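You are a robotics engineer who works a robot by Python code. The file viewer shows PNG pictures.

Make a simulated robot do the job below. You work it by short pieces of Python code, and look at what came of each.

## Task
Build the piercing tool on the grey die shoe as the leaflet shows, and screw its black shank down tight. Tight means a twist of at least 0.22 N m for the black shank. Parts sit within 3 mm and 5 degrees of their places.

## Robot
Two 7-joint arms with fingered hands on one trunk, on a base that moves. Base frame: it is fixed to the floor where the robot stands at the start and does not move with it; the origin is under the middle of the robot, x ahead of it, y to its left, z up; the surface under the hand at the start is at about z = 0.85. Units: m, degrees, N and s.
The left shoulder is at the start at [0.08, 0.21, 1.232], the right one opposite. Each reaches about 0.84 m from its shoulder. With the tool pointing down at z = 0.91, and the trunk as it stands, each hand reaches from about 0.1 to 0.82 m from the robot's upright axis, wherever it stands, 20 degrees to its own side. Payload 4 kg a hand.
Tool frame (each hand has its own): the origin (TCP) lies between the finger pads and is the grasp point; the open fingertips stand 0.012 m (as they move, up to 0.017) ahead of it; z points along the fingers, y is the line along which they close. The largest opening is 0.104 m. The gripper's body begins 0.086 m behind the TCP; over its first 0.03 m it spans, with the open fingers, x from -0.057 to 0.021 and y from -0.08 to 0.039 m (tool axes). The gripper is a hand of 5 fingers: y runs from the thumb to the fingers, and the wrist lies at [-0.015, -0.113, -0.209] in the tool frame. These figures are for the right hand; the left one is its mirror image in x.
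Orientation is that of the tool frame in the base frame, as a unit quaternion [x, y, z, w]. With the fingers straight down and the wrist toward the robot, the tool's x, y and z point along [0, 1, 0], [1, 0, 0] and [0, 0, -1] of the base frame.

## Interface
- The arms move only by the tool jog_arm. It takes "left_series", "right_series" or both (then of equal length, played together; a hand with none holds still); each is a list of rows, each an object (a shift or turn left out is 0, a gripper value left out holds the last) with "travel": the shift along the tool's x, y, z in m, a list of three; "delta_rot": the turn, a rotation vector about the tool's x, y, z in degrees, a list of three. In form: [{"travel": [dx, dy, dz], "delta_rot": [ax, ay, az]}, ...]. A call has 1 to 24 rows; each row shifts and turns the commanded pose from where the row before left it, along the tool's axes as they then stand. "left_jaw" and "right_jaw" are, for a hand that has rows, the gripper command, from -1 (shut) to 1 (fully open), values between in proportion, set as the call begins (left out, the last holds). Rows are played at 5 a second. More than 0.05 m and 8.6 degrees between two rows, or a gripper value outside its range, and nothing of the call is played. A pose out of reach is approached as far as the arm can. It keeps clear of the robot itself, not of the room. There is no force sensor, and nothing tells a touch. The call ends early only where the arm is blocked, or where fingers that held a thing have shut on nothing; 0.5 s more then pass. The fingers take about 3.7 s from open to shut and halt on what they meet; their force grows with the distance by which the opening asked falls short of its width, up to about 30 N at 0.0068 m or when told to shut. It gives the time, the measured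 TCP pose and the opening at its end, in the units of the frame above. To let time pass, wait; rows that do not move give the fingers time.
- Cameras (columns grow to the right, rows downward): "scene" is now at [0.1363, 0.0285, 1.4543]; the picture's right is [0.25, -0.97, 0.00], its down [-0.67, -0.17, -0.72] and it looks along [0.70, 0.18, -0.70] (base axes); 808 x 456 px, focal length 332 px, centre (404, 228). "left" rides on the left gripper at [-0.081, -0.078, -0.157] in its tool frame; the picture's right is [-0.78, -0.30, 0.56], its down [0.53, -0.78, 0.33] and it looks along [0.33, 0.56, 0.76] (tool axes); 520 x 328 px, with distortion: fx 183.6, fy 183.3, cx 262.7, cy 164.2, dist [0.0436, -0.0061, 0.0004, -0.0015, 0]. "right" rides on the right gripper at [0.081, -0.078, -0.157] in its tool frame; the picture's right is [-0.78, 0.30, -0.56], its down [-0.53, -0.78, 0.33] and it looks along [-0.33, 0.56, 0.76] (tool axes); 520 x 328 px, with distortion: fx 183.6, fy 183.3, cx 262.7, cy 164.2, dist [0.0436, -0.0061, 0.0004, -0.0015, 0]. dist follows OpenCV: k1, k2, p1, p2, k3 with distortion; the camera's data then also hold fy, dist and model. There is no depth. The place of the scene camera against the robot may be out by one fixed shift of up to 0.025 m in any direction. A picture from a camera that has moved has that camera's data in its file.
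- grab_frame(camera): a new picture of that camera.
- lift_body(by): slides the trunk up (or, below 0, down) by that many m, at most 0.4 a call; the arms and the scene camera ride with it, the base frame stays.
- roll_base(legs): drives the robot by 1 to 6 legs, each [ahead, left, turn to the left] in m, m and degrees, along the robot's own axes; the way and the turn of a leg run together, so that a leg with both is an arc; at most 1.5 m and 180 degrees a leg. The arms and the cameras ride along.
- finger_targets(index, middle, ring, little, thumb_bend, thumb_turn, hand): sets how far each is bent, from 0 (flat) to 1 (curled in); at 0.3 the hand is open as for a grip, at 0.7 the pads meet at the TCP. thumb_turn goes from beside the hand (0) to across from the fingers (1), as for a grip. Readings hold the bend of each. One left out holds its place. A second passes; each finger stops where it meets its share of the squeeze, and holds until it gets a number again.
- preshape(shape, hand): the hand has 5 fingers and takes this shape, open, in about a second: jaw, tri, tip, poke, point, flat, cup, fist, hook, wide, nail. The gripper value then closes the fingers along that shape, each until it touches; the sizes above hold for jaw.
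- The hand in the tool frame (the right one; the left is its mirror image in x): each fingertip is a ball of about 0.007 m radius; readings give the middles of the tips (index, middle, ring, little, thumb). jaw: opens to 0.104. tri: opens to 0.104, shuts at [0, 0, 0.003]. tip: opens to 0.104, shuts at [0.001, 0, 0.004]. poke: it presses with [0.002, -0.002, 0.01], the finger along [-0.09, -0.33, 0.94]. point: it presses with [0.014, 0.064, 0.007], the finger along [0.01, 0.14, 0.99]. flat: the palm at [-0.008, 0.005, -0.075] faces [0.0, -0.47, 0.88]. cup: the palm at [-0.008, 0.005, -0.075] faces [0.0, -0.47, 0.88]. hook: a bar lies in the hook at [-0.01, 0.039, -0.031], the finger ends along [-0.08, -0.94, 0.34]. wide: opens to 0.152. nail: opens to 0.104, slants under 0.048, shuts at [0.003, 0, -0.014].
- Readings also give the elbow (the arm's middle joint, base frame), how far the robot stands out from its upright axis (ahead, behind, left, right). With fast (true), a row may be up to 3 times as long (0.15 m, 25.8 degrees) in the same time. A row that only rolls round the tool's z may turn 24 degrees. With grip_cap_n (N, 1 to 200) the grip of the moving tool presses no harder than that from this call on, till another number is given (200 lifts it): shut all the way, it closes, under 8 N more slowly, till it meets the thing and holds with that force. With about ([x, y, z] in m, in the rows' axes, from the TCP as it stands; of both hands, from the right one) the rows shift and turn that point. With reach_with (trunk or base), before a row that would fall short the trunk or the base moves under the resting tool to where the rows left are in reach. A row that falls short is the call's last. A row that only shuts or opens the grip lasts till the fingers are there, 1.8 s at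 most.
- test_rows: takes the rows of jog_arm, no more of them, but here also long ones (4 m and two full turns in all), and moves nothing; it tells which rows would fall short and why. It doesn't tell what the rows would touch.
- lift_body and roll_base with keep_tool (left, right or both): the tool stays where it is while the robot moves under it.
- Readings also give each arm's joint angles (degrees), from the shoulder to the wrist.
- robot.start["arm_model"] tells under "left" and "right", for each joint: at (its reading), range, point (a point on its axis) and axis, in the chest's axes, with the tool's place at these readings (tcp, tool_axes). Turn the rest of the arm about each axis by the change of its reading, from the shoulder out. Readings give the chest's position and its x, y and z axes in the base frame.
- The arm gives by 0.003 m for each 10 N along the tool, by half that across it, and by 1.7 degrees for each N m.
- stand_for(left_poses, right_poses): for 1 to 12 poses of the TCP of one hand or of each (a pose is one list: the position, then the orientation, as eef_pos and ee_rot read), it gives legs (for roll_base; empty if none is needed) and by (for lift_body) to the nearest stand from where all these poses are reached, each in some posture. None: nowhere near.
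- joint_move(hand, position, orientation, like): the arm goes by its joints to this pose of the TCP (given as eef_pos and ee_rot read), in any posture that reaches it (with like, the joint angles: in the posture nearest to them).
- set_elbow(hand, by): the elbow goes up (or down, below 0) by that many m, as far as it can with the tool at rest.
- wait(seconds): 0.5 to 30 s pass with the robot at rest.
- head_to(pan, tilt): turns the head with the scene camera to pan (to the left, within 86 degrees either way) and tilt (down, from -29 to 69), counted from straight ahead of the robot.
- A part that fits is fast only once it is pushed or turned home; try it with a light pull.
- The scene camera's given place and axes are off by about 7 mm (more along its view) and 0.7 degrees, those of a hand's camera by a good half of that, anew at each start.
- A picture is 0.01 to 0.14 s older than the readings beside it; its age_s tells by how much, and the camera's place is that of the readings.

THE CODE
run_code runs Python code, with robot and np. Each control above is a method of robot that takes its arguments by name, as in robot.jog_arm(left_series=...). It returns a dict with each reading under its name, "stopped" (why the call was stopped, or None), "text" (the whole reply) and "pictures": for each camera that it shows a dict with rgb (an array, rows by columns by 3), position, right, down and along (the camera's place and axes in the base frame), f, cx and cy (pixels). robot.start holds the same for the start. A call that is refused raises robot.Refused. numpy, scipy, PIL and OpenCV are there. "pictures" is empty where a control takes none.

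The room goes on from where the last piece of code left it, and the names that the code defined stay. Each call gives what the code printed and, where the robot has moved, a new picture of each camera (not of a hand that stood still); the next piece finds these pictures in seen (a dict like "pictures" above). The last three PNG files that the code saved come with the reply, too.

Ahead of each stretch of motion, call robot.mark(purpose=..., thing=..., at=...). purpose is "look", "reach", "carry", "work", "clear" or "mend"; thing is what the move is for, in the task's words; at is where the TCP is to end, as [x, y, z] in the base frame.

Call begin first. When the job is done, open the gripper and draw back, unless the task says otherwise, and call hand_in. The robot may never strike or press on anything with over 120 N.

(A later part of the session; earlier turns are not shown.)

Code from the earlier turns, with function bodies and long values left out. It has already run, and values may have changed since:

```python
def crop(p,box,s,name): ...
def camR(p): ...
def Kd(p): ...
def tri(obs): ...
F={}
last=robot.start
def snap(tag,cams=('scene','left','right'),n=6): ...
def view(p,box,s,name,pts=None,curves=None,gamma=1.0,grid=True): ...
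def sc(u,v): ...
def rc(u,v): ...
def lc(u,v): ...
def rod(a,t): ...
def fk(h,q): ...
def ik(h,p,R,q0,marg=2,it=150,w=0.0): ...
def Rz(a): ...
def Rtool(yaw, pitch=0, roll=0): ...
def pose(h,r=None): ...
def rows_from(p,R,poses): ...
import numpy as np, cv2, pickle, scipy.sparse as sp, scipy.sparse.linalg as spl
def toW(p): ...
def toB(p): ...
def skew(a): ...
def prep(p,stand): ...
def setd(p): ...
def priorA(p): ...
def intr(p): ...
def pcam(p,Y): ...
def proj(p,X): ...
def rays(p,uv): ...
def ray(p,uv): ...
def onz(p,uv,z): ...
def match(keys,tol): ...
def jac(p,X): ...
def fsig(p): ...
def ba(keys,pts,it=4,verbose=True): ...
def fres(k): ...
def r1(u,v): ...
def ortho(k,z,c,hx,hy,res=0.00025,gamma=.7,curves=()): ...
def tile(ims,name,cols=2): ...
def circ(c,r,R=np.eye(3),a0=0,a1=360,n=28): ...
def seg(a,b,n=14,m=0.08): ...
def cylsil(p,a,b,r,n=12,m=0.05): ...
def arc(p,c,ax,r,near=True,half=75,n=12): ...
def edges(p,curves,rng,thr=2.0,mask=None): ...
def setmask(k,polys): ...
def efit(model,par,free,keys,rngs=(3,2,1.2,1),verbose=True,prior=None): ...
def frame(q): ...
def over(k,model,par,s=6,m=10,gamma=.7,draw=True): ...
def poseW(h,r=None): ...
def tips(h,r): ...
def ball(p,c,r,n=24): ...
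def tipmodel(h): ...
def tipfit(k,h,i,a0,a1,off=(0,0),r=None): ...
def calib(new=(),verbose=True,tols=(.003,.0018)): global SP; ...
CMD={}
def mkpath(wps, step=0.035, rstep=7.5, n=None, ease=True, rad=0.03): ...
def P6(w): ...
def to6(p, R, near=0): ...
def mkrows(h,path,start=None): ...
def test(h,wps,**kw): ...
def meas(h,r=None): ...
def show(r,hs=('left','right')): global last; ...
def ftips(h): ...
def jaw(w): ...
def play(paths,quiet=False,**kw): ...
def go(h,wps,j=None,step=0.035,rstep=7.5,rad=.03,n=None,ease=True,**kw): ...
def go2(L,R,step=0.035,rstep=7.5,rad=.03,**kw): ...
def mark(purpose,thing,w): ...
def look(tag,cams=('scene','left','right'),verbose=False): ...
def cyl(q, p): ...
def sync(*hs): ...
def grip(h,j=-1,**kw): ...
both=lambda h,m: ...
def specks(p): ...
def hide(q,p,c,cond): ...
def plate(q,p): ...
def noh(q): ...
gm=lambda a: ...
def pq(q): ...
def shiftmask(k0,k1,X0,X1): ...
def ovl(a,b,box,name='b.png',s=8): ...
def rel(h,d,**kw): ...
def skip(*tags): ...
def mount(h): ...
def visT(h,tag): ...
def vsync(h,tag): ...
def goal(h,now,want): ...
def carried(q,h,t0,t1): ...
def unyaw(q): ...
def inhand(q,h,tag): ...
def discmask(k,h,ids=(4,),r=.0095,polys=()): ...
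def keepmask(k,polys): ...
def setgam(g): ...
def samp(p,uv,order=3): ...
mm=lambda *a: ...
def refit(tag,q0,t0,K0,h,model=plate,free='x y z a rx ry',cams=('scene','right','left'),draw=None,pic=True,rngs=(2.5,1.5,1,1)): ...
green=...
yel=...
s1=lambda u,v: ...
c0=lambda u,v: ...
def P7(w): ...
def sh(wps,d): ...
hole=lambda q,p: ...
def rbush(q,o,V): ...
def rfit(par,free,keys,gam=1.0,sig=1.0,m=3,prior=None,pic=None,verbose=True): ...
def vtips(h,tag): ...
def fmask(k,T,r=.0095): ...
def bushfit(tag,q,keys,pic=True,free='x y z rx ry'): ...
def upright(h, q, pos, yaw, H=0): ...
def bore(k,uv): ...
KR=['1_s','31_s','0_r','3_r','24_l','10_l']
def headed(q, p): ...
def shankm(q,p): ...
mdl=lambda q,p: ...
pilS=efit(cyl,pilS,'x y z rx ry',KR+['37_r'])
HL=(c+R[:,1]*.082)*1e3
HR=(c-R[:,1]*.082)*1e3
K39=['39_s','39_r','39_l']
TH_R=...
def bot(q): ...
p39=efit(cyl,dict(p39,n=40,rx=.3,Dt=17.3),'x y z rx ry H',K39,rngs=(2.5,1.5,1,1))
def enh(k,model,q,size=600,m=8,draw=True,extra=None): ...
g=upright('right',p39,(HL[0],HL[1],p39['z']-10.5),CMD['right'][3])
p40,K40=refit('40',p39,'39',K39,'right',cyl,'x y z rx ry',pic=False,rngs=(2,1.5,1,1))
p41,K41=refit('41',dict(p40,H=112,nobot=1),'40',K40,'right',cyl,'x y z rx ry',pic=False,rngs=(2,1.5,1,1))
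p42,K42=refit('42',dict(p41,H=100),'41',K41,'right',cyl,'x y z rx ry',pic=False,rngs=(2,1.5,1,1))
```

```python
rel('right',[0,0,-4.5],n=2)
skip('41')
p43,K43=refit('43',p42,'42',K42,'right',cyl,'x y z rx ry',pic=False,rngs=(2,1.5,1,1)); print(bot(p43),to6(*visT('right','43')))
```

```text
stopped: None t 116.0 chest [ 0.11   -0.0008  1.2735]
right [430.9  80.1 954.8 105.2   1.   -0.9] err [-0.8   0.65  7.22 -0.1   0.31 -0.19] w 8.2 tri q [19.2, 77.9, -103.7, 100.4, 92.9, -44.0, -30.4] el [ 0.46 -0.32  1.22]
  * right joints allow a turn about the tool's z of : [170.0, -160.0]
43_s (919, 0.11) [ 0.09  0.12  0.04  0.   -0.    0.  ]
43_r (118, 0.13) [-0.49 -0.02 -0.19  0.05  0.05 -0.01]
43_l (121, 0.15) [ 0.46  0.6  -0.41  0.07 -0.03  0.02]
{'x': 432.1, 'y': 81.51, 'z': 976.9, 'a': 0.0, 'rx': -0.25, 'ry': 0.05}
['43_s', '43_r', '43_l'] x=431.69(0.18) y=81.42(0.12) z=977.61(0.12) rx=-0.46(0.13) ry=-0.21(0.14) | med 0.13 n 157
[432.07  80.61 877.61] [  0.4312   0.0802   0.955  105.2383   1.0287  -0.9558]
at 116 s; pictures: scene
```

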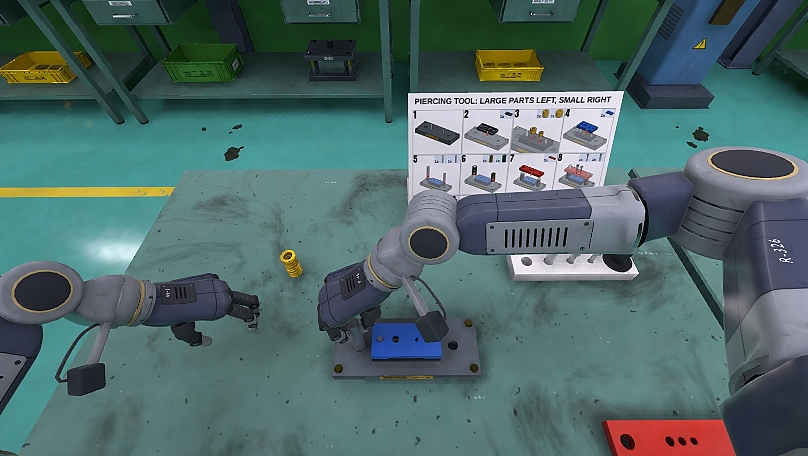

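```python
mark('clear','thick guide pillar',CMD['right']+mm(0,0,60))
rel('right',[0,0,7.3],n=3,j=jaw(.036)); sync()
c,R=frame(pilS); gp=c-R[:,2]*.025-Rz(38)@[.001,0,0]+[0,0,.0037]
mark('reach','thin guide pillar',gp)
go2([[.46,.26,.95,-70],[.539,.120,.95,-100]],[CMD['right']+mm(0,0,60),[gp[0],gp[1],1.015,38],[gp[0],gp[1],.99,38]],step=.04,rad=.02)
skip('42','43_s','43_l')
look('44'); vsync('right','44')
setmask('44_r',[[(237,213),(270,213),(270,245),(240,236)]])
pilS=efit(cyl,pilS,'x y z rx ry',KR+['37_r','44_r'])
PL=efit(cyl,dict(p43,H=102),'x y z rx ry',['44_s','44_l']); print(bot(PL))
tile([enh('44_r',cyl,pilS,500),enh('44_s',cyl,PL,500),enh('44_l',cyl,PL,500)],'a.png',3)
```

```text
stopped: None t 117.1 chest [0.1103 0.0005 1.2741]
right [430.7  78.9 955.6 105.2   0.9  -0.9] err [-1.03 -0.54  0.72 -0.1   0.2  -0.15] w 32.2 tri q [19.2, 78.3, -104.2, 100.4, 93.3, -43.6, -30.5] el [ 0.46 -0.33  1.22]
  * right joints allow a turn about the tool's z of : [170.0, -160.0]
stopped: None t 121.0 chest [ 0.1123 -0.0017  1.2713]
left [ 538.9  118.5  950.1 -100.    -0.     0. ] err [-0.14 -1.53  0.1  -0.03 -0.    0.  ] w 53.8 tri q [49.7, 59.7, -82.5, 89.5, 92.7, -79.7, -65.2] el [0.34 0.42 1.12]
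right [ 604.8 -295.5  990.3   38.2   -0.3    0. ] err [ 0.7   0.38  0.3   0.2  -0.25  0.05] w 34.8 tri q [73.3, 86.2, -101.1, 94.3, 99.1, -44.4, -23.2] el [ 0.25 -0.5   1.26]
  * left joints allow a turn about the tool's z of : [130.0, -140.0]
  * right joints allow a turn about the tool's z of : [10.0, -150.0]
44_s (823, 0.12) [ 0.16  0.07 -0.06 -0.    0.    0.  ]
44_l (149, 0.16) [-1.11 -0.56  0.03 -0.04 -0.03  0.02]
44_r (163, 0.16) [ 0.33  0.63  0.79 -0.04  0.01  0.03]
vis right [ 604.18 -294.96  989.85   38.17   -0.2    -0.04]
['1_s', '31_s', '0_r', '3_r', '24_l', '10_l', '37_r', '44_r'] x=604.62(0.16) y=-295.25(0.11) z=970.60(0.12) rx=-0.29(0.16) ry=-0.74(0.25) | med 0.17 n 446
['44_s', '44_l'] x=432.17(0.09) y=80.78(0.12) z=976.96(0.14) rx=-0.25(0.16) ry=-0.01(0.12) | med 0.16 n 208
[432.19  80.34 874.96]
at 121 s; pictures: scene, right, left, a.png
```

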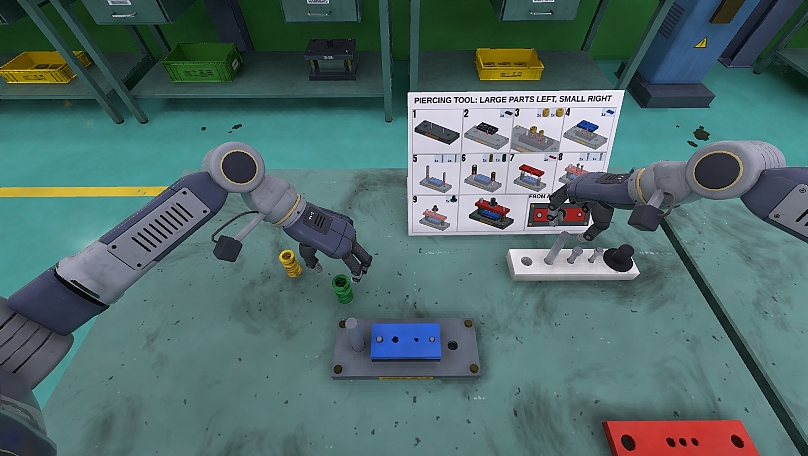

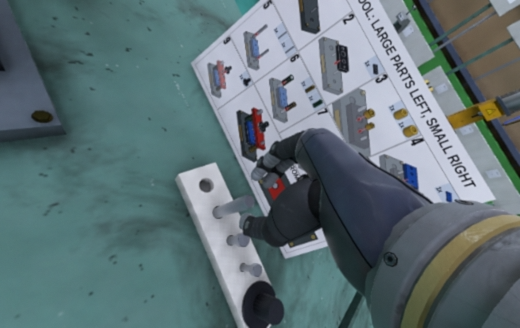

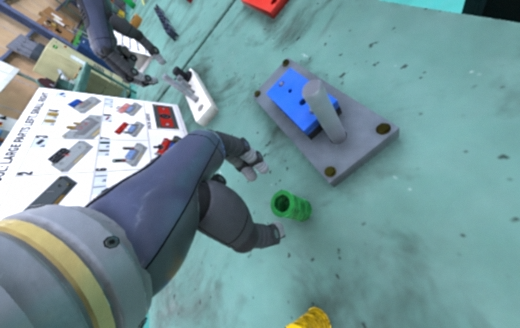

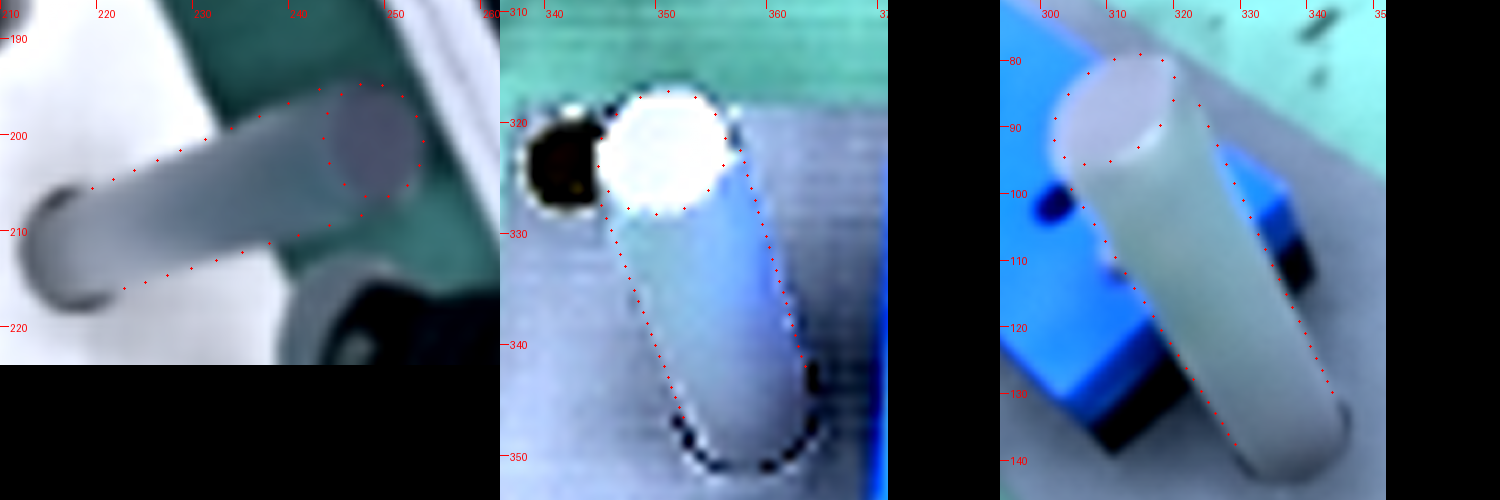

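```python
c,R=frame(pilS); gp=c-R[:,2]*.025-Rz(38)@[.001,0,0]+[0,0,.0037]
go('right',[[*gp,38]],step=.018)
grip('right',-1,grip_cap_n=15)
look('45',('right',)); vsync('right','45')
assert last['right_grip_width']>0.002
c=CMD['right']; mark('carry','thin guide pillar',[HR[0]/1e3,HR[1]/1e3,.948])
tile([enh('45_r',cyl,pilS,700,15)],'b.png')
```

```text
stopped: None t 122.2 chest [ 0.1108 -0.0029  1.2724]
right [ 604.6 -295.8  947.2   37.7    0.2   -0.2] err [ 0.41  0.19 -2.1  -0.28  0.17 -0.19] w 34.8 tri q [72.9, 81.3, -105.7, 92.1, 95.2, -39.7, -24.6] el [ 0.26 -0.5   1.24]
  * right joints allow a turn about the tool's z of : [10.0, -150.0]
stopped: None t 124.1 chest [ 0.1109 -0.0028  1.2725]
right [ 604.5 -295.7  947.4   37.7    0.2   -0.2] err [ 0.36  0.32 -1.9  -0.28  0.17 -0.19] w 6.3 tri q [73.0, 81.3, -105.6, 92.2, 95.2, -39.7, -24.6] el [ 0.26 -0.5   1.23]
  * right joints allow a turn about the tool's z of : [10.0, -150.0]
tips [[9.0, 7.7, 4.1], [-8.4, 9.8, 4.0], [-24.6, -6.9, -60.1], [-35.8, -6.7, -66.3], [0.0, -12.7, 3.4]] [0.7, 0.67, 0.98, 0.99, 0.66, 1.0]
45_r (141, 0.17) [-0.49  0.92 -0.4   0.05  0.02 -0.01]
vis right [ 603.94 -295.69  947.54   37.72    0.17   -0.26]
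at 124 s; pictures: scene, right, b.png
```

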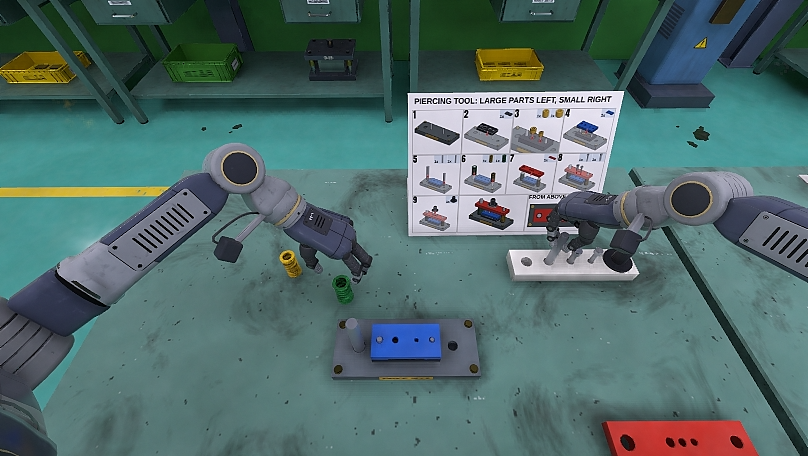

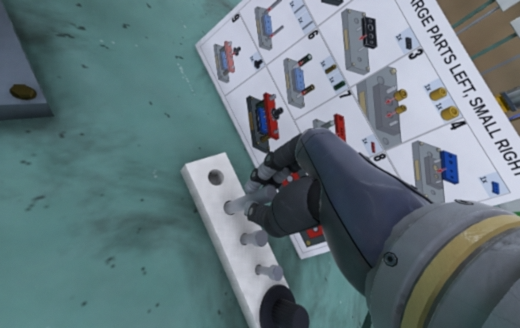

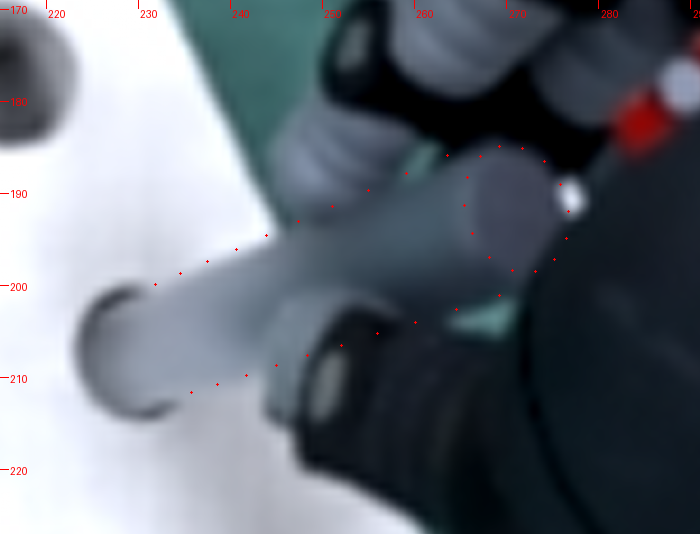

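```python
go('right',[c+mm(-.3,0,62),[HR[0]/1e3,HR[1]/1e3,1.005,108],[HR[0]/1e3,HR[1]/1e3,.975,108]],step=.03,rad=[.03,.015]); ftips('right')
look('46'); vsync('right','46')
p46=unyaw(carried(dict(pilS,H=116,nobot=0,n=40),'right','45','46')); pq(p46)
K46=['46_s','46_r','46_l']
def automask(k,h,tag,r=.009):
    p=F[k];T=vtips(h,tag);Rt=visT(h,tag)[1];B=[]
    for i in (0,1): B+=[(T[i],r),(T[i]+Rt@[0,.010,-.005],r),(T[i]+Rt@[0,.018,-.015],r),(T[i]+Rt@[0,.024,-.028],r+.002)]
    B+=[(T[4],r+.001),(T[4]+Rt@[0,-.006,-.012],r+.003),(T[4]+Rt@[0,-.011,-.026],r+.004)]
    setmask(k,[proj(p,ball(p,t,rr)) for t,rr in B])
setmask('46_r',TH_R); automask('46_s','right','46'); automask('46_l','right','46')
p46=efit(cyl,p46,'x y z rx ry',K46,rngs=(3,2.5,1.5,1,1)); print(bot(p46),HR)
for ks in (K46[:2],K46[1:],K46[::2]): print(bot(efit(cyl,p46,'x y z rx ry',ks,rngs=(1.5,1,1))))
tile([enh(k,cyl,p46,600) for k in K46],'a.png',3)
```

```text
stopped: None t 127.2 chest [ 0.111  -0.0027  1.2726]
right [433.9 -84.9 977.8 108.1   0.4   0.2] err [ 0.38 -1.16  2.8   0.09  0.44  0.21] w 6.3 tri q [52.7, 79.1, -102.3, 111.3, 106.5, -59.6, -58.0] el [ 0.35 -0.46  1.22]
  * right joints allow a turn about the tool's z of : [120.0, -160.0]
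tips [[9.0, 7.7, 4.1], [-7.4, 9.8, 4.1], [-24.1, -3.9, -66.4], [-36.6, -5.6, -71.4], [0.6, -12.8, 2.0]] [0.7, 0.68, 1.0, 1.0, 0.65, 1.0]
46_s (753, 0.12) [ 0.29  0.18 -0.   -0.    0.01  0.  ]
46_l (153, 0.16) [-0.82 -0.52 -0.02 -0.03 -0.03  0.01]
46_r (130, 0.16) [-0.52  0.66 -0.01  0.02 -0.01  0.05]
vis right [434.08 -84.44 977.77 108.16   0.41   0.17]
{'x': 434.12, 'y': -83.62, 'z': 1000.82, 'a': 0.0, 'rx': 0.7, 'ry': -0.04}
['46_s', '46_r', '46_l'] x=434.20(0.18) y=-82.81(0.29) z=1001.61(0.31) rx=-1.84(0.16) ry=0.29(0.12) | med 0.14 n 187
[433.61 -86.53 885.67] [433.5358 -83.7007 874.3895]
['46_s', '46_r'] x=434.16(0.20) y=-82.56(0.28) z=1001.30(0.34) rx=-1.93(0.15) ry=0.23(0.11) | med 0.16 n 127
[433.7  -86.47 885.37]
['46_r', '46_l'] x=434.10(0.16) y=-84.46(0.30) z=1003.28(0.34) rx=-1.22(0.14) ry=0.35(0.10) | med 0.12 n 140
[433.39 -86.92 887.31]
['46_s', '46_l'] x=434.56(0.28) y=-81.60(0.38) z=1002.38(0.52) rx=-2.52(0.22) ry=0.54(0.19) | med 0.14 n 110
[433.46 -86.7  886.5 ]
at 127 s; pictures: scene, right, a.png
```

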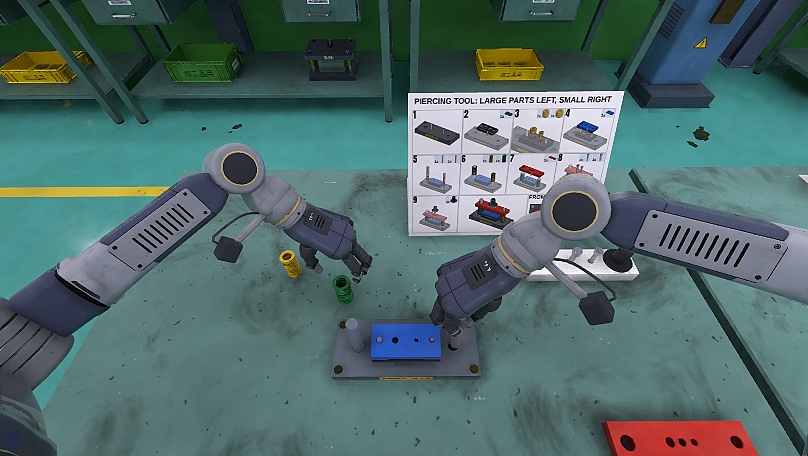

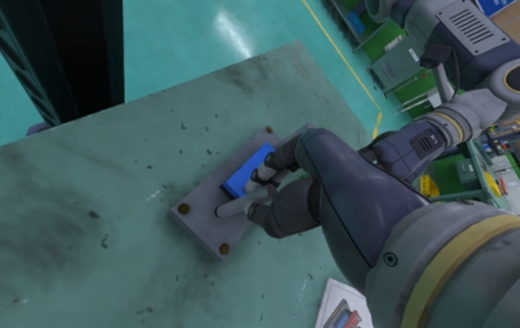

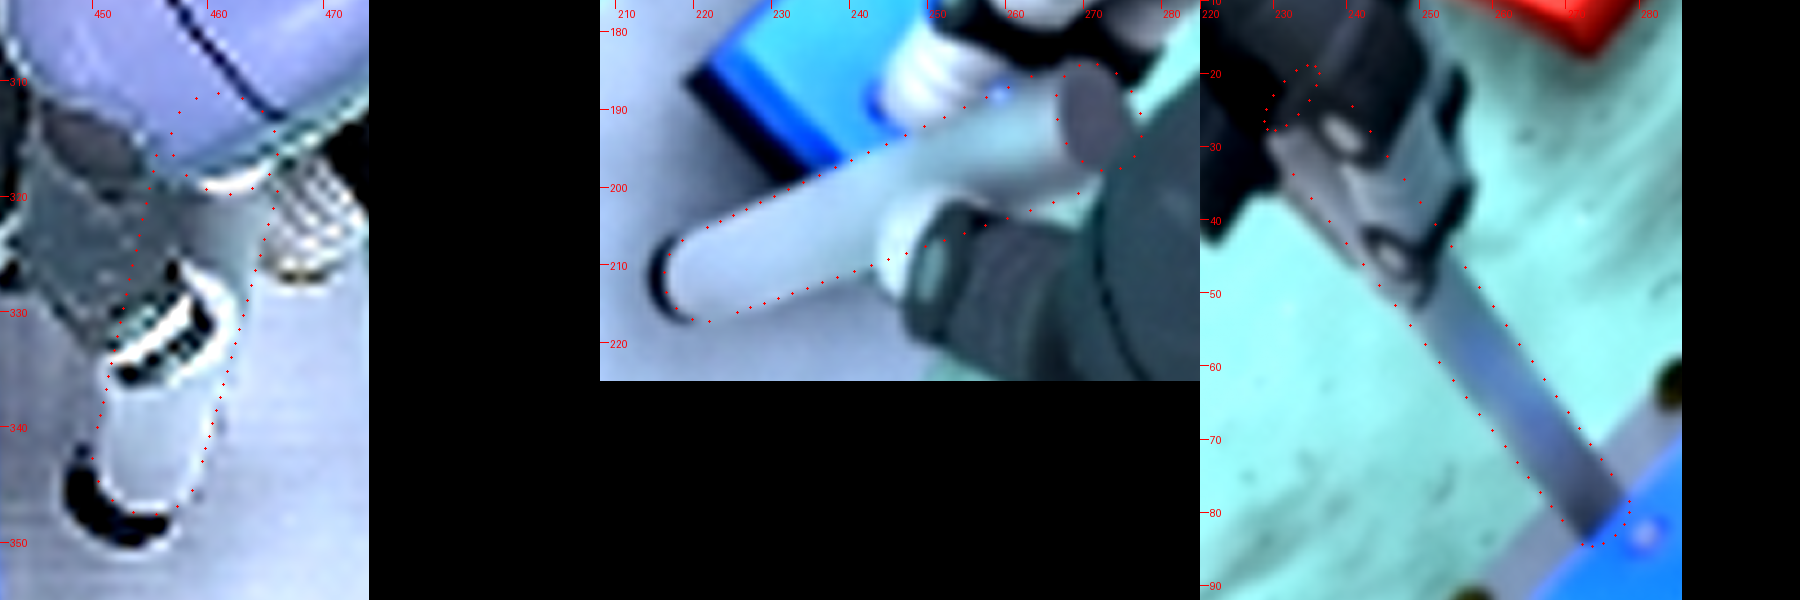

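```python
g=upright('right',p46,(HR[0],HR[1],p46['z']-7.5),CMD['right'][3]); print(g-CMD['right'])
go('right',[g],n=4,ease=False)
skip('45','44_s','44_l')
p47,K47=refit('47',p46,'46',K46,'right',cyl,'x y z rx ry',pic=False,rngs=(2,1.5,1,1)); print(bot(p47),HR); vsync('right','47')
d=HR[:2]-bot(p47)[:2]; print(d)
if np.hypot(*d)<1.5:
    c=CMD['right']; play({'right':np.array([c+mm(*d,z) for z in (-1.5,-3.5,-6,-8.5,-11,-14)])})
    skip('46')
    p48,K48=refit('48',dict(p47,H=104,nobot=1),'47',K47,'right',cyl,'x y z rx ry',pic=False,rngs=(2,1.5,1,1)); print(bot(p48),HR); vsync('right','48')
    tile([enh(k,cyl,p48,500) for k in K48],'a.png',3)
```

```text
[-0.0005 -0.0001 -0.0075  0.      1.6549 -0.8493]
stopped: None t 128.2 chest [ 0.111  -0.0024  1.2726]
right [434.1 -83.1 970.6 108.2   1.7  -0.6] err [ 0.51  1.48  0.37  0.05 -0.34  0.07] w 6.3 tri q [54.0, 77.1, -103.3, 110.9, 105.9, -58.8, -60.4] el [ 0.34 -0.46  1.21]
  * right joints allow a turn about the tool's z of : [120.0, -160.0]
47_s (747, 0.11) [ 0.18  0.05 -0.02  0.    0.    0.  ]
47_r (126, 0.15) [ 0.17  0.09  1.6   0.02 -0.01  0.02]
47_l (152, 0.14) [-0.89 -0.48  0.03 -0.03 -0.03  0.02]
{'x': 433.95, 'y': -82.5, 'z': 994.18, 'a': 0.0, 'rx': -0.29, 'ry': -0.01}
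['47_s', '47_r', '47_l'] x=434.20(0.14) y=-82.97(0.18) z=994.32(0.20) rx=-0.10(0.11) ry=0.08(0.09) | med 0.13 n 183
[434.03 -83.16 878.32] [433.5358 -83.7007 874.3895]
vis right [433.78 -83.53 970.15 108.21   1.79  -0.59]
[-0.4942 -0.5407]
stopped: None t 129.7 chest [ 0.1116 -0.001   1.273 ]
right [432.5 -84.2 956.1 108.2   1.7  -0.6] err [-0.83 -0.13 -0.05 -0.   -0.06 -0.02] w 6.2 tri q [54.5, 75.3, -105.4, 110.0, 104.2, -57.9, -61.6] el [ 0.34 -0.46  1.2 ]
  * right joints allow a turn about the tool's z of : [130.0, -160.0]
48_s (737, 0.11) [ 0.12  0.06 -0.03  0.   -0.   -0.  ]
48_r (118, 0.14) [-0.05  1.7   0.81  0.12  0.01 -0.01]
48_l (148, 0.14) [-0.93 -0.52 -0.   -0.03 -0.03  0.02]
{'x': 432.9, 'y': -84.27, 'z': 979.69, 'a': 0.0, 'rx': -0.11, 'ry': 0.06}
['48_s', '48_r', '48_l'] x=433.24(0.18) y=-83.82(0.34) z=978.33(0.48) rx=-0.16(0.29) ry=-0.03(0.16) | med 0.11 n 123
[433.29 -84.1  874.33] [433.5358 -83.7007 874.3895]
vis right [432.46 -84.91 955.45 108.24   1.76  -0.61]
at 130 s; pictures: scene, right, a.png
```

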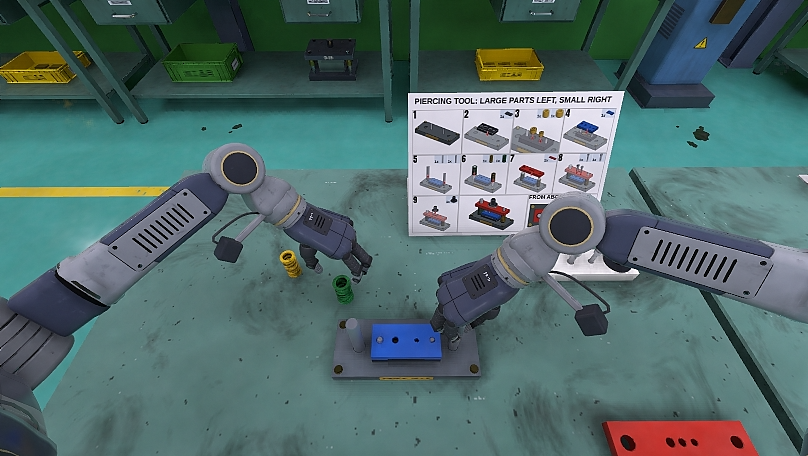

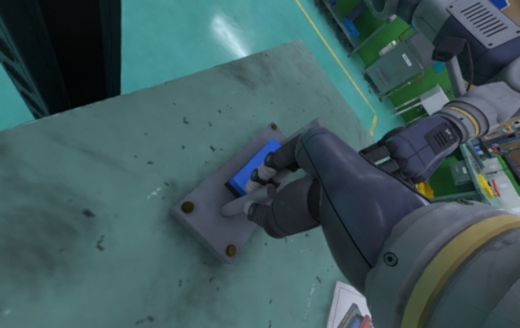

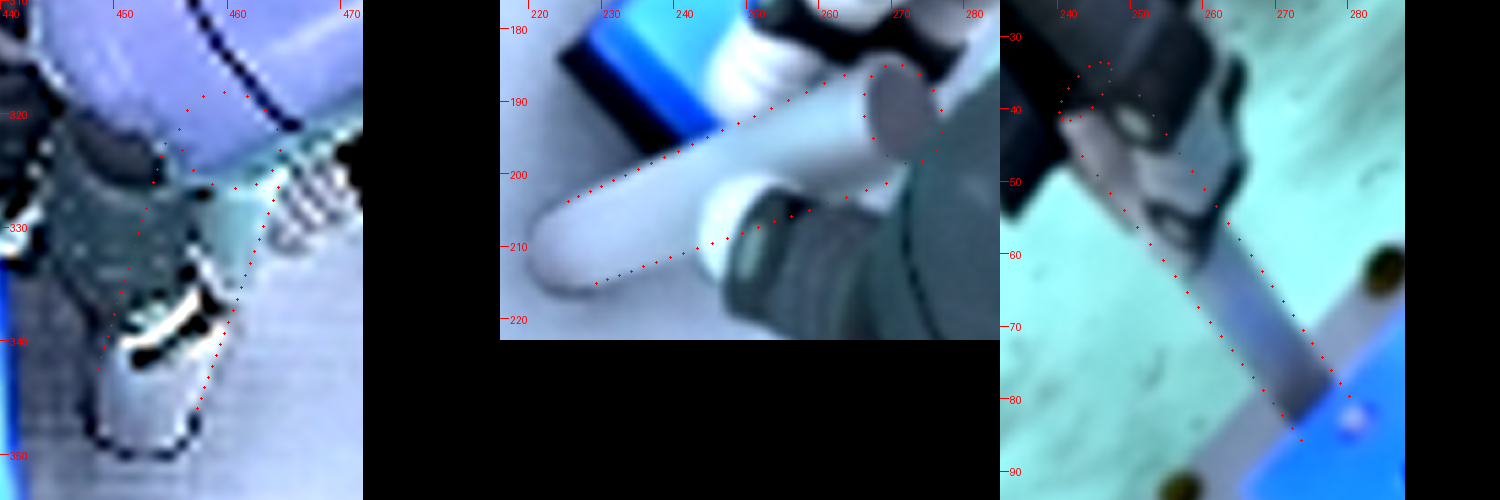

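```python
mark('work','thin guide pillar',CMD['right']+mm(0,0,-10.5))
rel('right',[.4,.3,-15.5],n=5)
skip('47')
p49,K49=refit('49',dict(p48,H=93),'48',K48,'right',cyl,'x y z rx ry',pic=False,rngs=(2,1.5,1,1)); print(bot(p49),to6(*visT('right','49')))
green=efit(cyl,green,'x y z D d',['2_s','1_r','1_l','37_s','2_r','44_l','37_l','20_l'])
yel=efit(cyl,yel,'x y z D d',['2_s','1_r','1_l','37_s','20_l','31_l'])
```

```text
stopped: None t 131.1 chest [ 0.1105 -0.0007  1.2727]
right [433.6 -82.9 945.4 108.1   2.1  -0.9] err [ 0.73  1.7   5.45 -0.13  0.37 -0.26] w 6.9 tri q [54.4, 73.7, -106.5, 108.7, 103.2, -57.2, -62.8] el [ 0.34 -0.45  1.19]
  * right joints allow a turn about the tool's z of : [260.0, -160.0]
49_s (731, 0.12) [ 0.12  0.   -0.03  0.    0.    0.  ]
49_r (115, 0.16) [ 0.65 -0.18 -0.94 -0.04  0.02  0.08]
49_l (149, 0.18) [ 0.89  1.12 -0.83  0.02  0.03  0.04]
{'x': 434.5, 'y': -82.4, 'z': 968.05, 'a': 0.0, 'rx': 0.14, 'ry': -0.07}
['49_s', '49_r', '49_l'] x=435.18(0.19) y=-81.33(0.34) z=968.16(0.45) rx=-1.49(0.38) ry=1.02(0.19) | med 0.11 n 107
[433.53 -83.74 875.2 ] [  0.4337  -0.0833   0.9454 108.0793   2.0283  -0.754 ]
['2_s', '1_r', '1_l', '37_s', '2_r', '44_l', '37_l', '20_l'] x=539.11(0.06) y=119.56(0.04) z=909.25(0.08) D=32.25(0.09) d=21.37(0.10) | med 0.18 n 685
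['2_s', '1_r', '1_l', '37_s', '20_l', '31_l'] x=597.12(0.05) y=233.13(0.06) z=909.21(0.08) D=28.94(0.09) d=17.16(0.10) | med 0.21 n 539
at 131 s; pictures: scene, right
```

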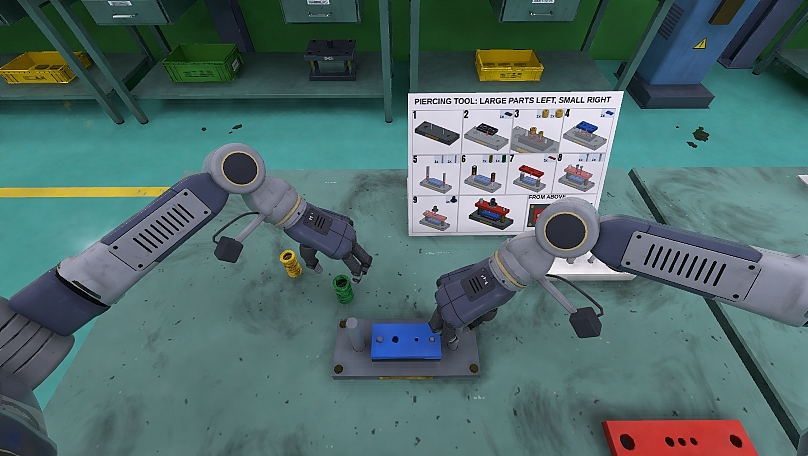

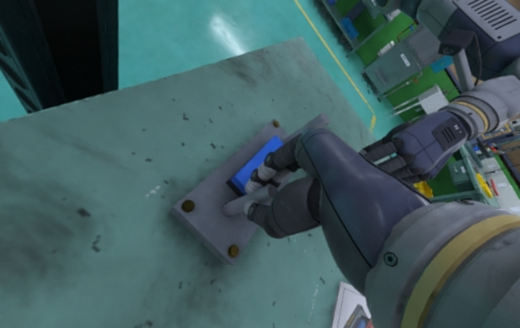

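```python
mark('clear','thin guide pillar',[.37,-.29,1.0])
rel('right',[-.8,-.9,5.3],n=2)
rel('right',[0,0,.5],n=2,j=jaw(.034)); sync('right'); vsync('left','49')
gp=np.array([green['x'],green['y'],903])/1e3-Rz(-100)@[.0007,0,0]
mark('reach','green spring',gp)
go2([[*gp,-100]],[CMD['right']+mm(0,0,60),[.37,-.29,1.0,100]],rad=.02)
grip('left',-1,grip_cap_n=12)
skip('48','49')
look('50'); vsync('left','50')
PS=efit(cyl,dict(p49,x=433.5,y=-83.7,rx=0,ry=0),'x y z rx ry',['50_s','50_l','50_r']); print(bot(PS))
PL=efit(cyl,PL,'x y z rx ry',['50_s','50_l','50_r','44_l']); print(bot(PL))
tile([enh('50_l',cyl,green,500),enh('50_s',cyl,PS,500),enh('50_r',lambda q,p:cyl(PL,p)+cyl(PS,p),PS,500)],'a.png',3)
```

```text
stopped: None t 131.7 chest [ 0.1119 -0.0001  1.2715]
right [433.4 -85.9 945.9 108.1   2.1  -0.7] err [ 1.34 -0.43  0.65 -0.14  0.3  -0.11] w 6.7 tri q [54.8, 73.8, -106.3, 109.0, 103.3, -57.6, -62.9] el [ 0.34 -0.46  1.2 ]
  * right joints allow a turn about the tool's z of : [250.0, -160.0]
stopped: None t 133.6 chest [ 0.1114 -0.0014  1.2735]
right [433.1 -84.4 945.9 108.1   1.9  -0.5] err [ 1.05  1.07  0.15 -0.14  0.12  0.07] w 34.2 tri q [54.6, 74.2, -106.9, 109.0, 103.5, -56.9, -62.9] el [ 0.34 -0.46  1.2 ]
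  * right joints allow a turn about the tool's z of : [250.0, -160.0]
vis left [537.79 119.88 950.07 -99.99   0.07   0.11]
stopped: None t 136.0 chest [ 0.1111 -0.002   1.2736]
left [ 540.7  119.6  903.5 -100.    -0.     0. ] err [ 1.45 -0.64  0.5  -0.03 -0.    0.  ] w 53.8 tri q [49.9, 54.7, -85.9, 84.8, 89.1, -76.2, -70.7] el [0.33 0.41 1.1 ]
right [ 368.9 -291.4  999.7   99.8    0.3    0.1] err [-1.09 -1.41 -0.3  -0.21  0.25  0.05] w 34.2 tri q [99.5, 84.2, -101.6, 114.4, 117.5, -79.6, -90.0] el [ 0.12 -0.5   1.25]
  * left joints allow a turn about the tool's z of : [130.0, -150.0]
  * right joints allow a turn about the tool's z of : [20.0, -150.0]
stopped: None t 138.1 chest [ 0.111  -0.0022  1.2735]
left [ 540.6  119.5  903.5 -100.    -0.     0. ] err [ 1.32 -0.7   0.5  -0.03 -0.    0.  ] w 26.0 tri q [49.9, 54.7, -85.9, 84.8, 89.1, -76.2, -70.7] el [0.33 0.41 1.1 ]
  * left joints allow a turn about the tool's z of : [130.0, -150.0]
tips [[-10.4, 18.2, 4.1], [8.0, 19.7, 2.6], [25.3, -6.5, -60.2], [36.0, -7.9, -66.9], [-0.5, -21.8, 3.2]] [0.61, 0.61, 0.99, 1.0, 0.59, 1.0]
50_s (803, 0.12) [ 0.04  0.15 -0.03 -0.    0.    0.  ]
50_l (117, 0.19) [ 0.68  0.39  0.97  0.04 -0.06  0.02]
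50_r (122, 0.15) [ 0.91  0.07  0.07  0.01 -0.04 -0.01]
vis left [ 538.92  119.33  902.72 -100.      0.03    0.04]
['50_s', '50_l', '50_r'] x=433.52(0.12) y=-83.67(0.15) z=969.41(0.10) rx=0.04(0.19) ry=-0.06(0.14) | med 0.13 n 270
[433.62 -83.61 876.41]
['50_s', '50_l', '50_r', '44_l'] x=432.21(0.07) y=80.39(0.11) z=977.18(0.09) rx=0.50(0.18) ry=-0.18(0.10) | med 0.18 n 414
[432.53  81.28 875.19]
at 138 s; pictures: scene, right, left, a.png
```

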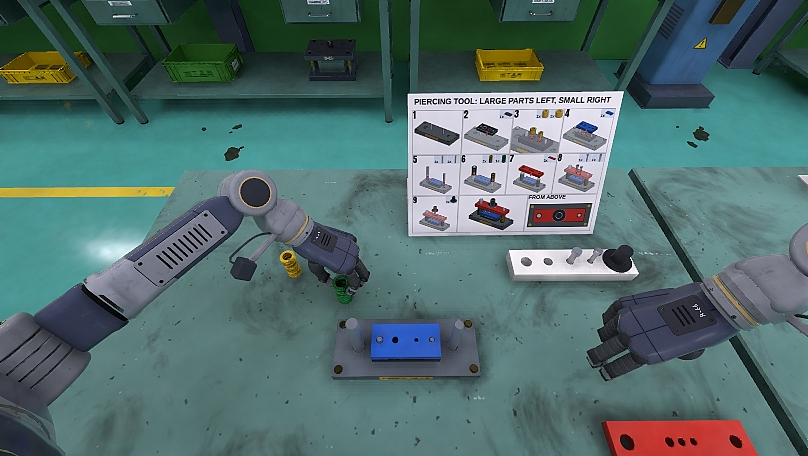

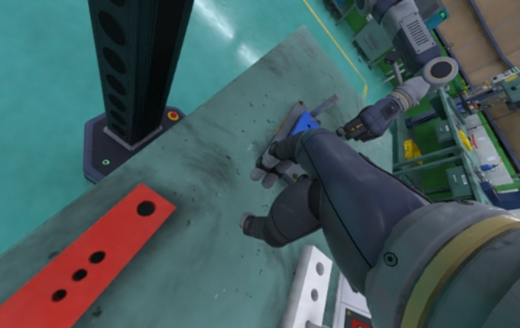

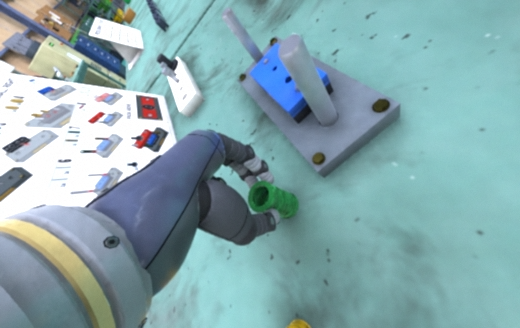

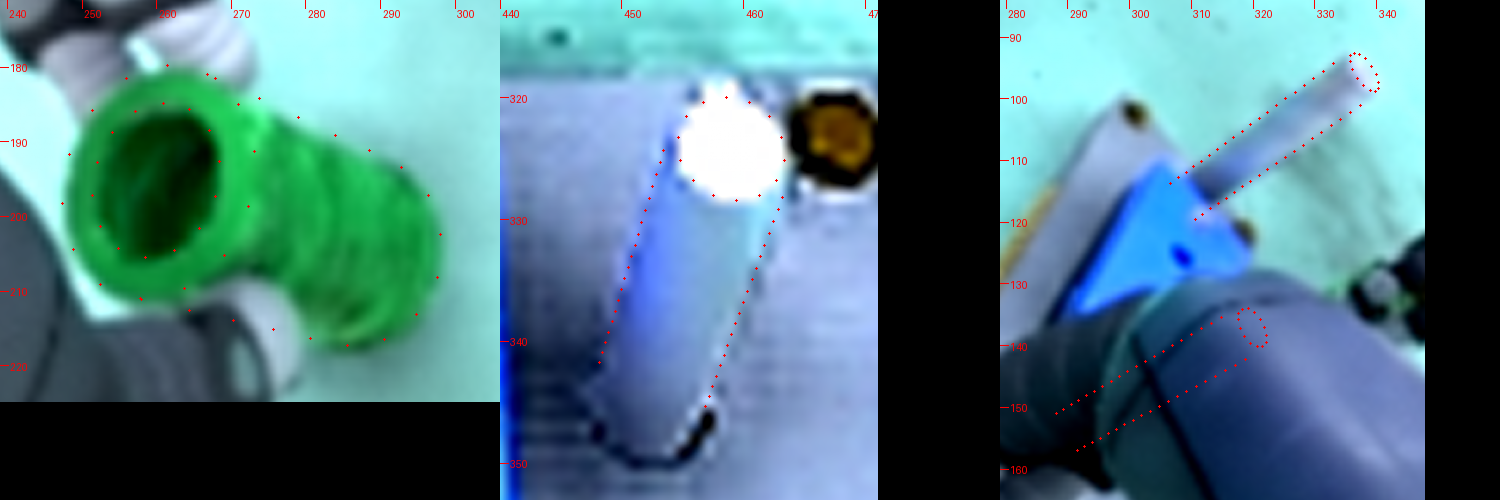

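```python
SM_L=[[(250,213),(264,209),(272,206),(281,212),(281,230),(250,230)]]
setmask('50_l',SM_L); g50=efit(cyl,green,'x y rx ry',['50_l'])
PL.update(x=432.2,y=80.6)
g=upright('left',g50,(PL['x'],PL['y'],977.1+60+5),-108); print(g)
mark('carry','green spring',[g[0],g[1],.928])
go('left',[[.525,.114,1.05,-102],g+mm(0,0,13),g],rad=[.05,.012]); ftips('left')
look('51'); vsync('left','51')
g51=unyaw(carried(g50,'left','50','51')); pq(g51); K51=['51_s','51_l','51_r']
setmask('51_l',SM_L); automask('51_s','left','51'); automask('51_r','left','51')
g51=efit(cyl,dict(g51,n=24),'x y z rx ry',K51,rngs=(2.5,1.5,1,1)); print(bot(g51))
tile([enh(k,cyl,g51,500) for k in K51],'a.png',3)
```

```text
['50_l'] x=539.11(0.10) y=119.89(0.11) rx=1.30(0.23) ry=-0.70(0.25) | med 0.31 n 76
[   0.4318    0.0799    1.0356 -108.        1.4348   -0.4246]
stopped: None t 140.8 chest [ 0.1108 -0.0022  1.2732]
left [ 433.6   81.4 1035.5 -107.7    0.9   -0.5] err [ 1.73  1.46 -0.08  0.28 -0.53 -0.06] w 25.2 tri q [51.7, 64.3, -79.4, 113.4, 98.7, -84.3, -48.2] el [0.34 0.43 1.14]
  * left joints allow a turn about the tool's z of : [160.0, -110.0]
tips [[-10.4, 18.2, 4.1], [8.0, 19.7, 2.6], [25.0, -4.6, -65.0], [37.0, -5.9, -70.5], [-0.7, -21.8, 2.6]] [0.61, 0.61, 1.0, 1.0, 0.6, 1.0]
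51_s (811, 0.11) [ 0.08  0.09 -0.    0.    0.    0.  ]
51_l (117, 0.16) [-0.35 -0.29 -0.11 -0.03  0.01  0.05]
51_r (127, 0.16) [ 0.72  0.03  0.    0.03 -0.04 -0.02]
vis left [ 432.49   81.3  1036.14 -107.84    0.9    -0.46]
{'x': 432.76, 'y': 81.89, 'z': 1042.68, 'a': 0.0, 'rx': 0.52, 'ry': -0.13}
['51_s', '51_l', '51_r'] x=433.13(0.09) y=82.31(0.13) z=1041.96(0.18) rx=-1.30(0.17) ry=0.40(0.16) | med 0.28 n 210
[432.7   80.94 981.79]
at 141 s; pictures: scene, left, a.png
```

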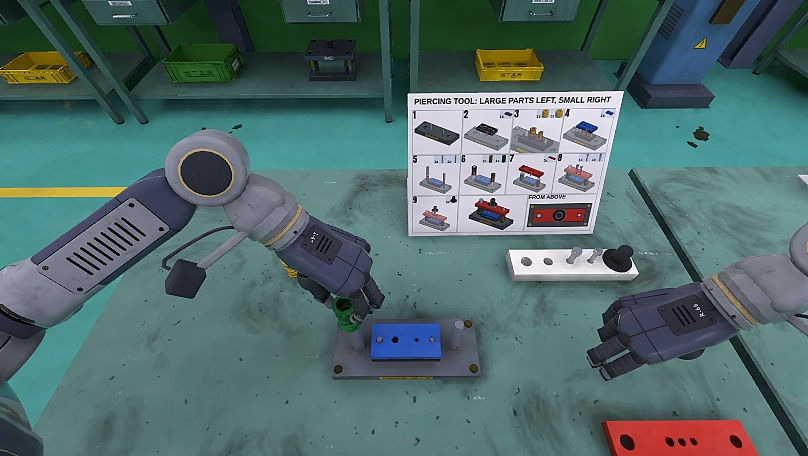

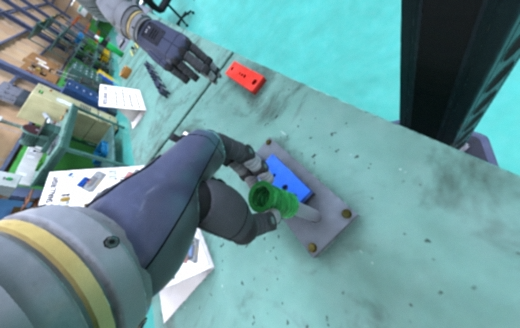

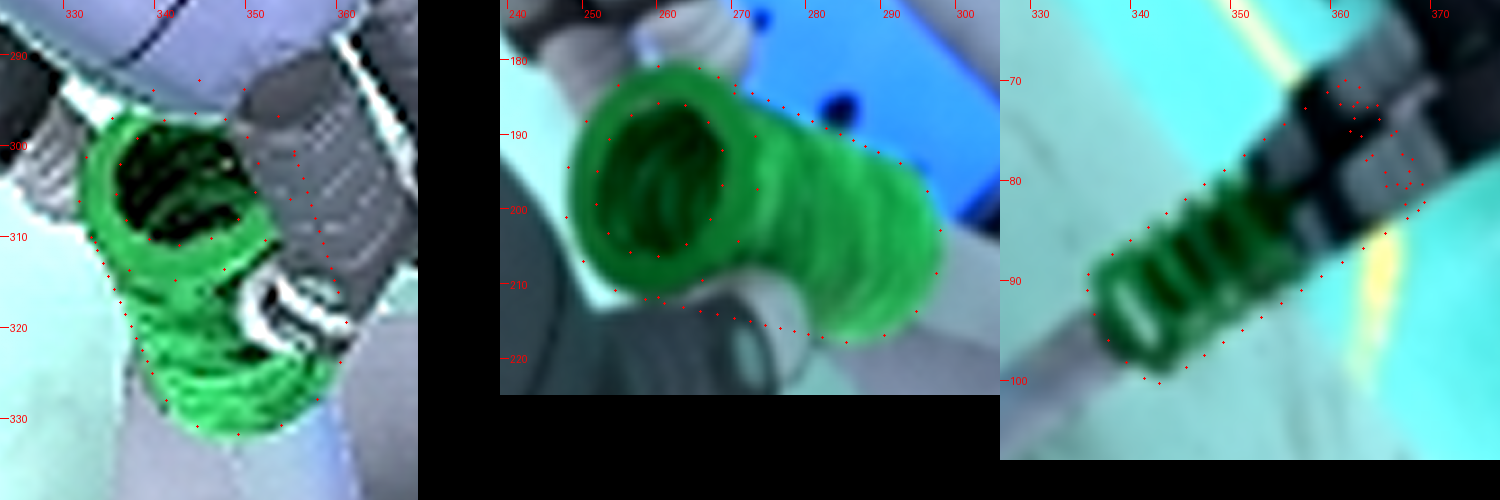

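```python
g=upright('left',g51,(PL['x'],PL['y'],g51['z']-2),CMD['left'][3]); print(g-CMD['left'])
play({'left':np.array([g+mm(0,0,z) for z in (1,-1,-4,-8,-13,-20)])})
skip('50')
g52,K52=refit('52',g51,'51',K51,'left',cyl,'x y z rx ry',pic=False); print(bot(g52)); vsync('left','52')
```

```text
[-0.0009 -0.0016 -0.002   0.     -1.3644 -0.0184]
stopped: None t 142.4 chest [ 0.1107 -0.0021  1.2732]
left [ 430.4   78.7 1012.5 -107.8   -0.2   -0.3] err [-1.18 -0.98 -1.61  0.    0.23  0.14] w 24.8 tri q [52.0, 61.9, -83.1, 113.4, 94.4, -82.8, -49.2] el [0.33 0.43 1.13]
  * left joints allow a turn about the tool's z of : [160.0, -110.0]
52_s (797, 0.1) [ 0.08  0.14  0.03 -0.    0.    0.  ]
52_r (131, 0.17) [ 0.72  0.1  -0.06  0.02 -0.05 -0.01]
52_l (114, 0.17) [ 0.76 -0.71 -0.53 -0.04 -0.04  0.03]
{'x': 431.45, 'y': 79.8, 'z': 1019.12, 'a': 0.0, 'rx': -0.31, 'ry': -0.05}
['52_s', '52_l', '52_r'] x=430.75(0.10) y=80.27(0.12) z=1019.61(0.17) rx=-1.06(0.25) ry=-0.66(0.18) | med 0.30 n 207
[431.44  79.16 959.44]
vis left [ 430.87   78.95 1013.38 -107.87   -0.19   -0.33]
at 142 s; pictures: scene, left
```

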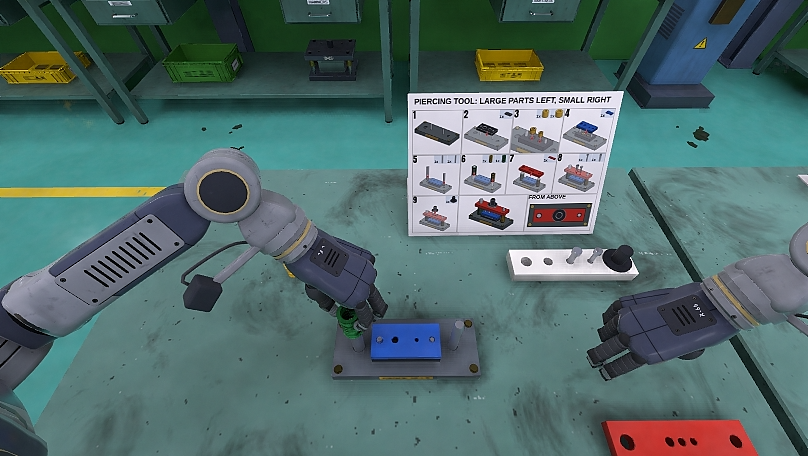

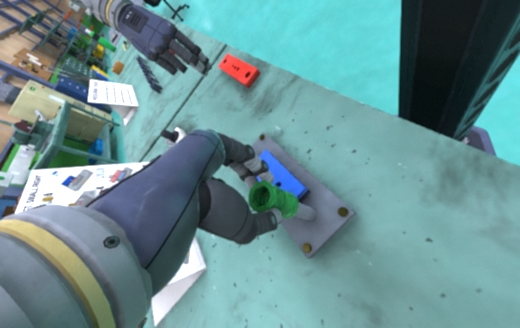

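```python
c=CMD['left']
play({'left':np.array([c+mm(1.2,1.0,z) for z in (-4,-12,-22,-32,-42,-52,-62,-72,-80,-85)])})
skip('51')
g53,K53=refit('53',g52,'52',K52[:2],'left',cyl,'x y z rx ry',pic=False,cams=('scene','left')); print(bot(g53)); vsync('left','53')
tile([enh(k,cyl,g53,600,25) for k in K53],'a.png',3)
```

```text
stopped: None t 144.7 chest [ 0.1109 -0.0016  1.2729]
left [ 434.    79.3  927.5 -107.7   -0.2   -0.3] err [ 1.88 -0.62 -0.88  0.15 -0.04 -0.01] w 24.7 tri q [56.5, 53.5, -95.3, 107.3, 84.9, -76.4, -59.2] el [0.31 0.42 1.1 ]
  * left joints allow a turn about the tool's z of : [160.0, -150.0]
53_s (816, 0.14) [-0.    0.09 -0.05  0.   -0.01 -0.  ]
53_l (85, 0.15) [-0.74  0.33  0.28 -0.04  0.05 -0.02]
{'x': 433.51, 'y': 80.37, 'z': 935.16, 'a': 0.0, 'rx': -1.03, 'ry': -0.6}
['53_s', '53_l'] x=434.07(0.11) y=79.27(0.17) z=934.63(0.31) rx=0.57(0.19) ry=0.58(0.17) | med 0.20 n 156
[433.46  79.87 874.45]
vis left [ 433.62   79.06  928.87 -107.82   -0.21   -0.38]
at 145 s; pictures: scene, left, a.png
```

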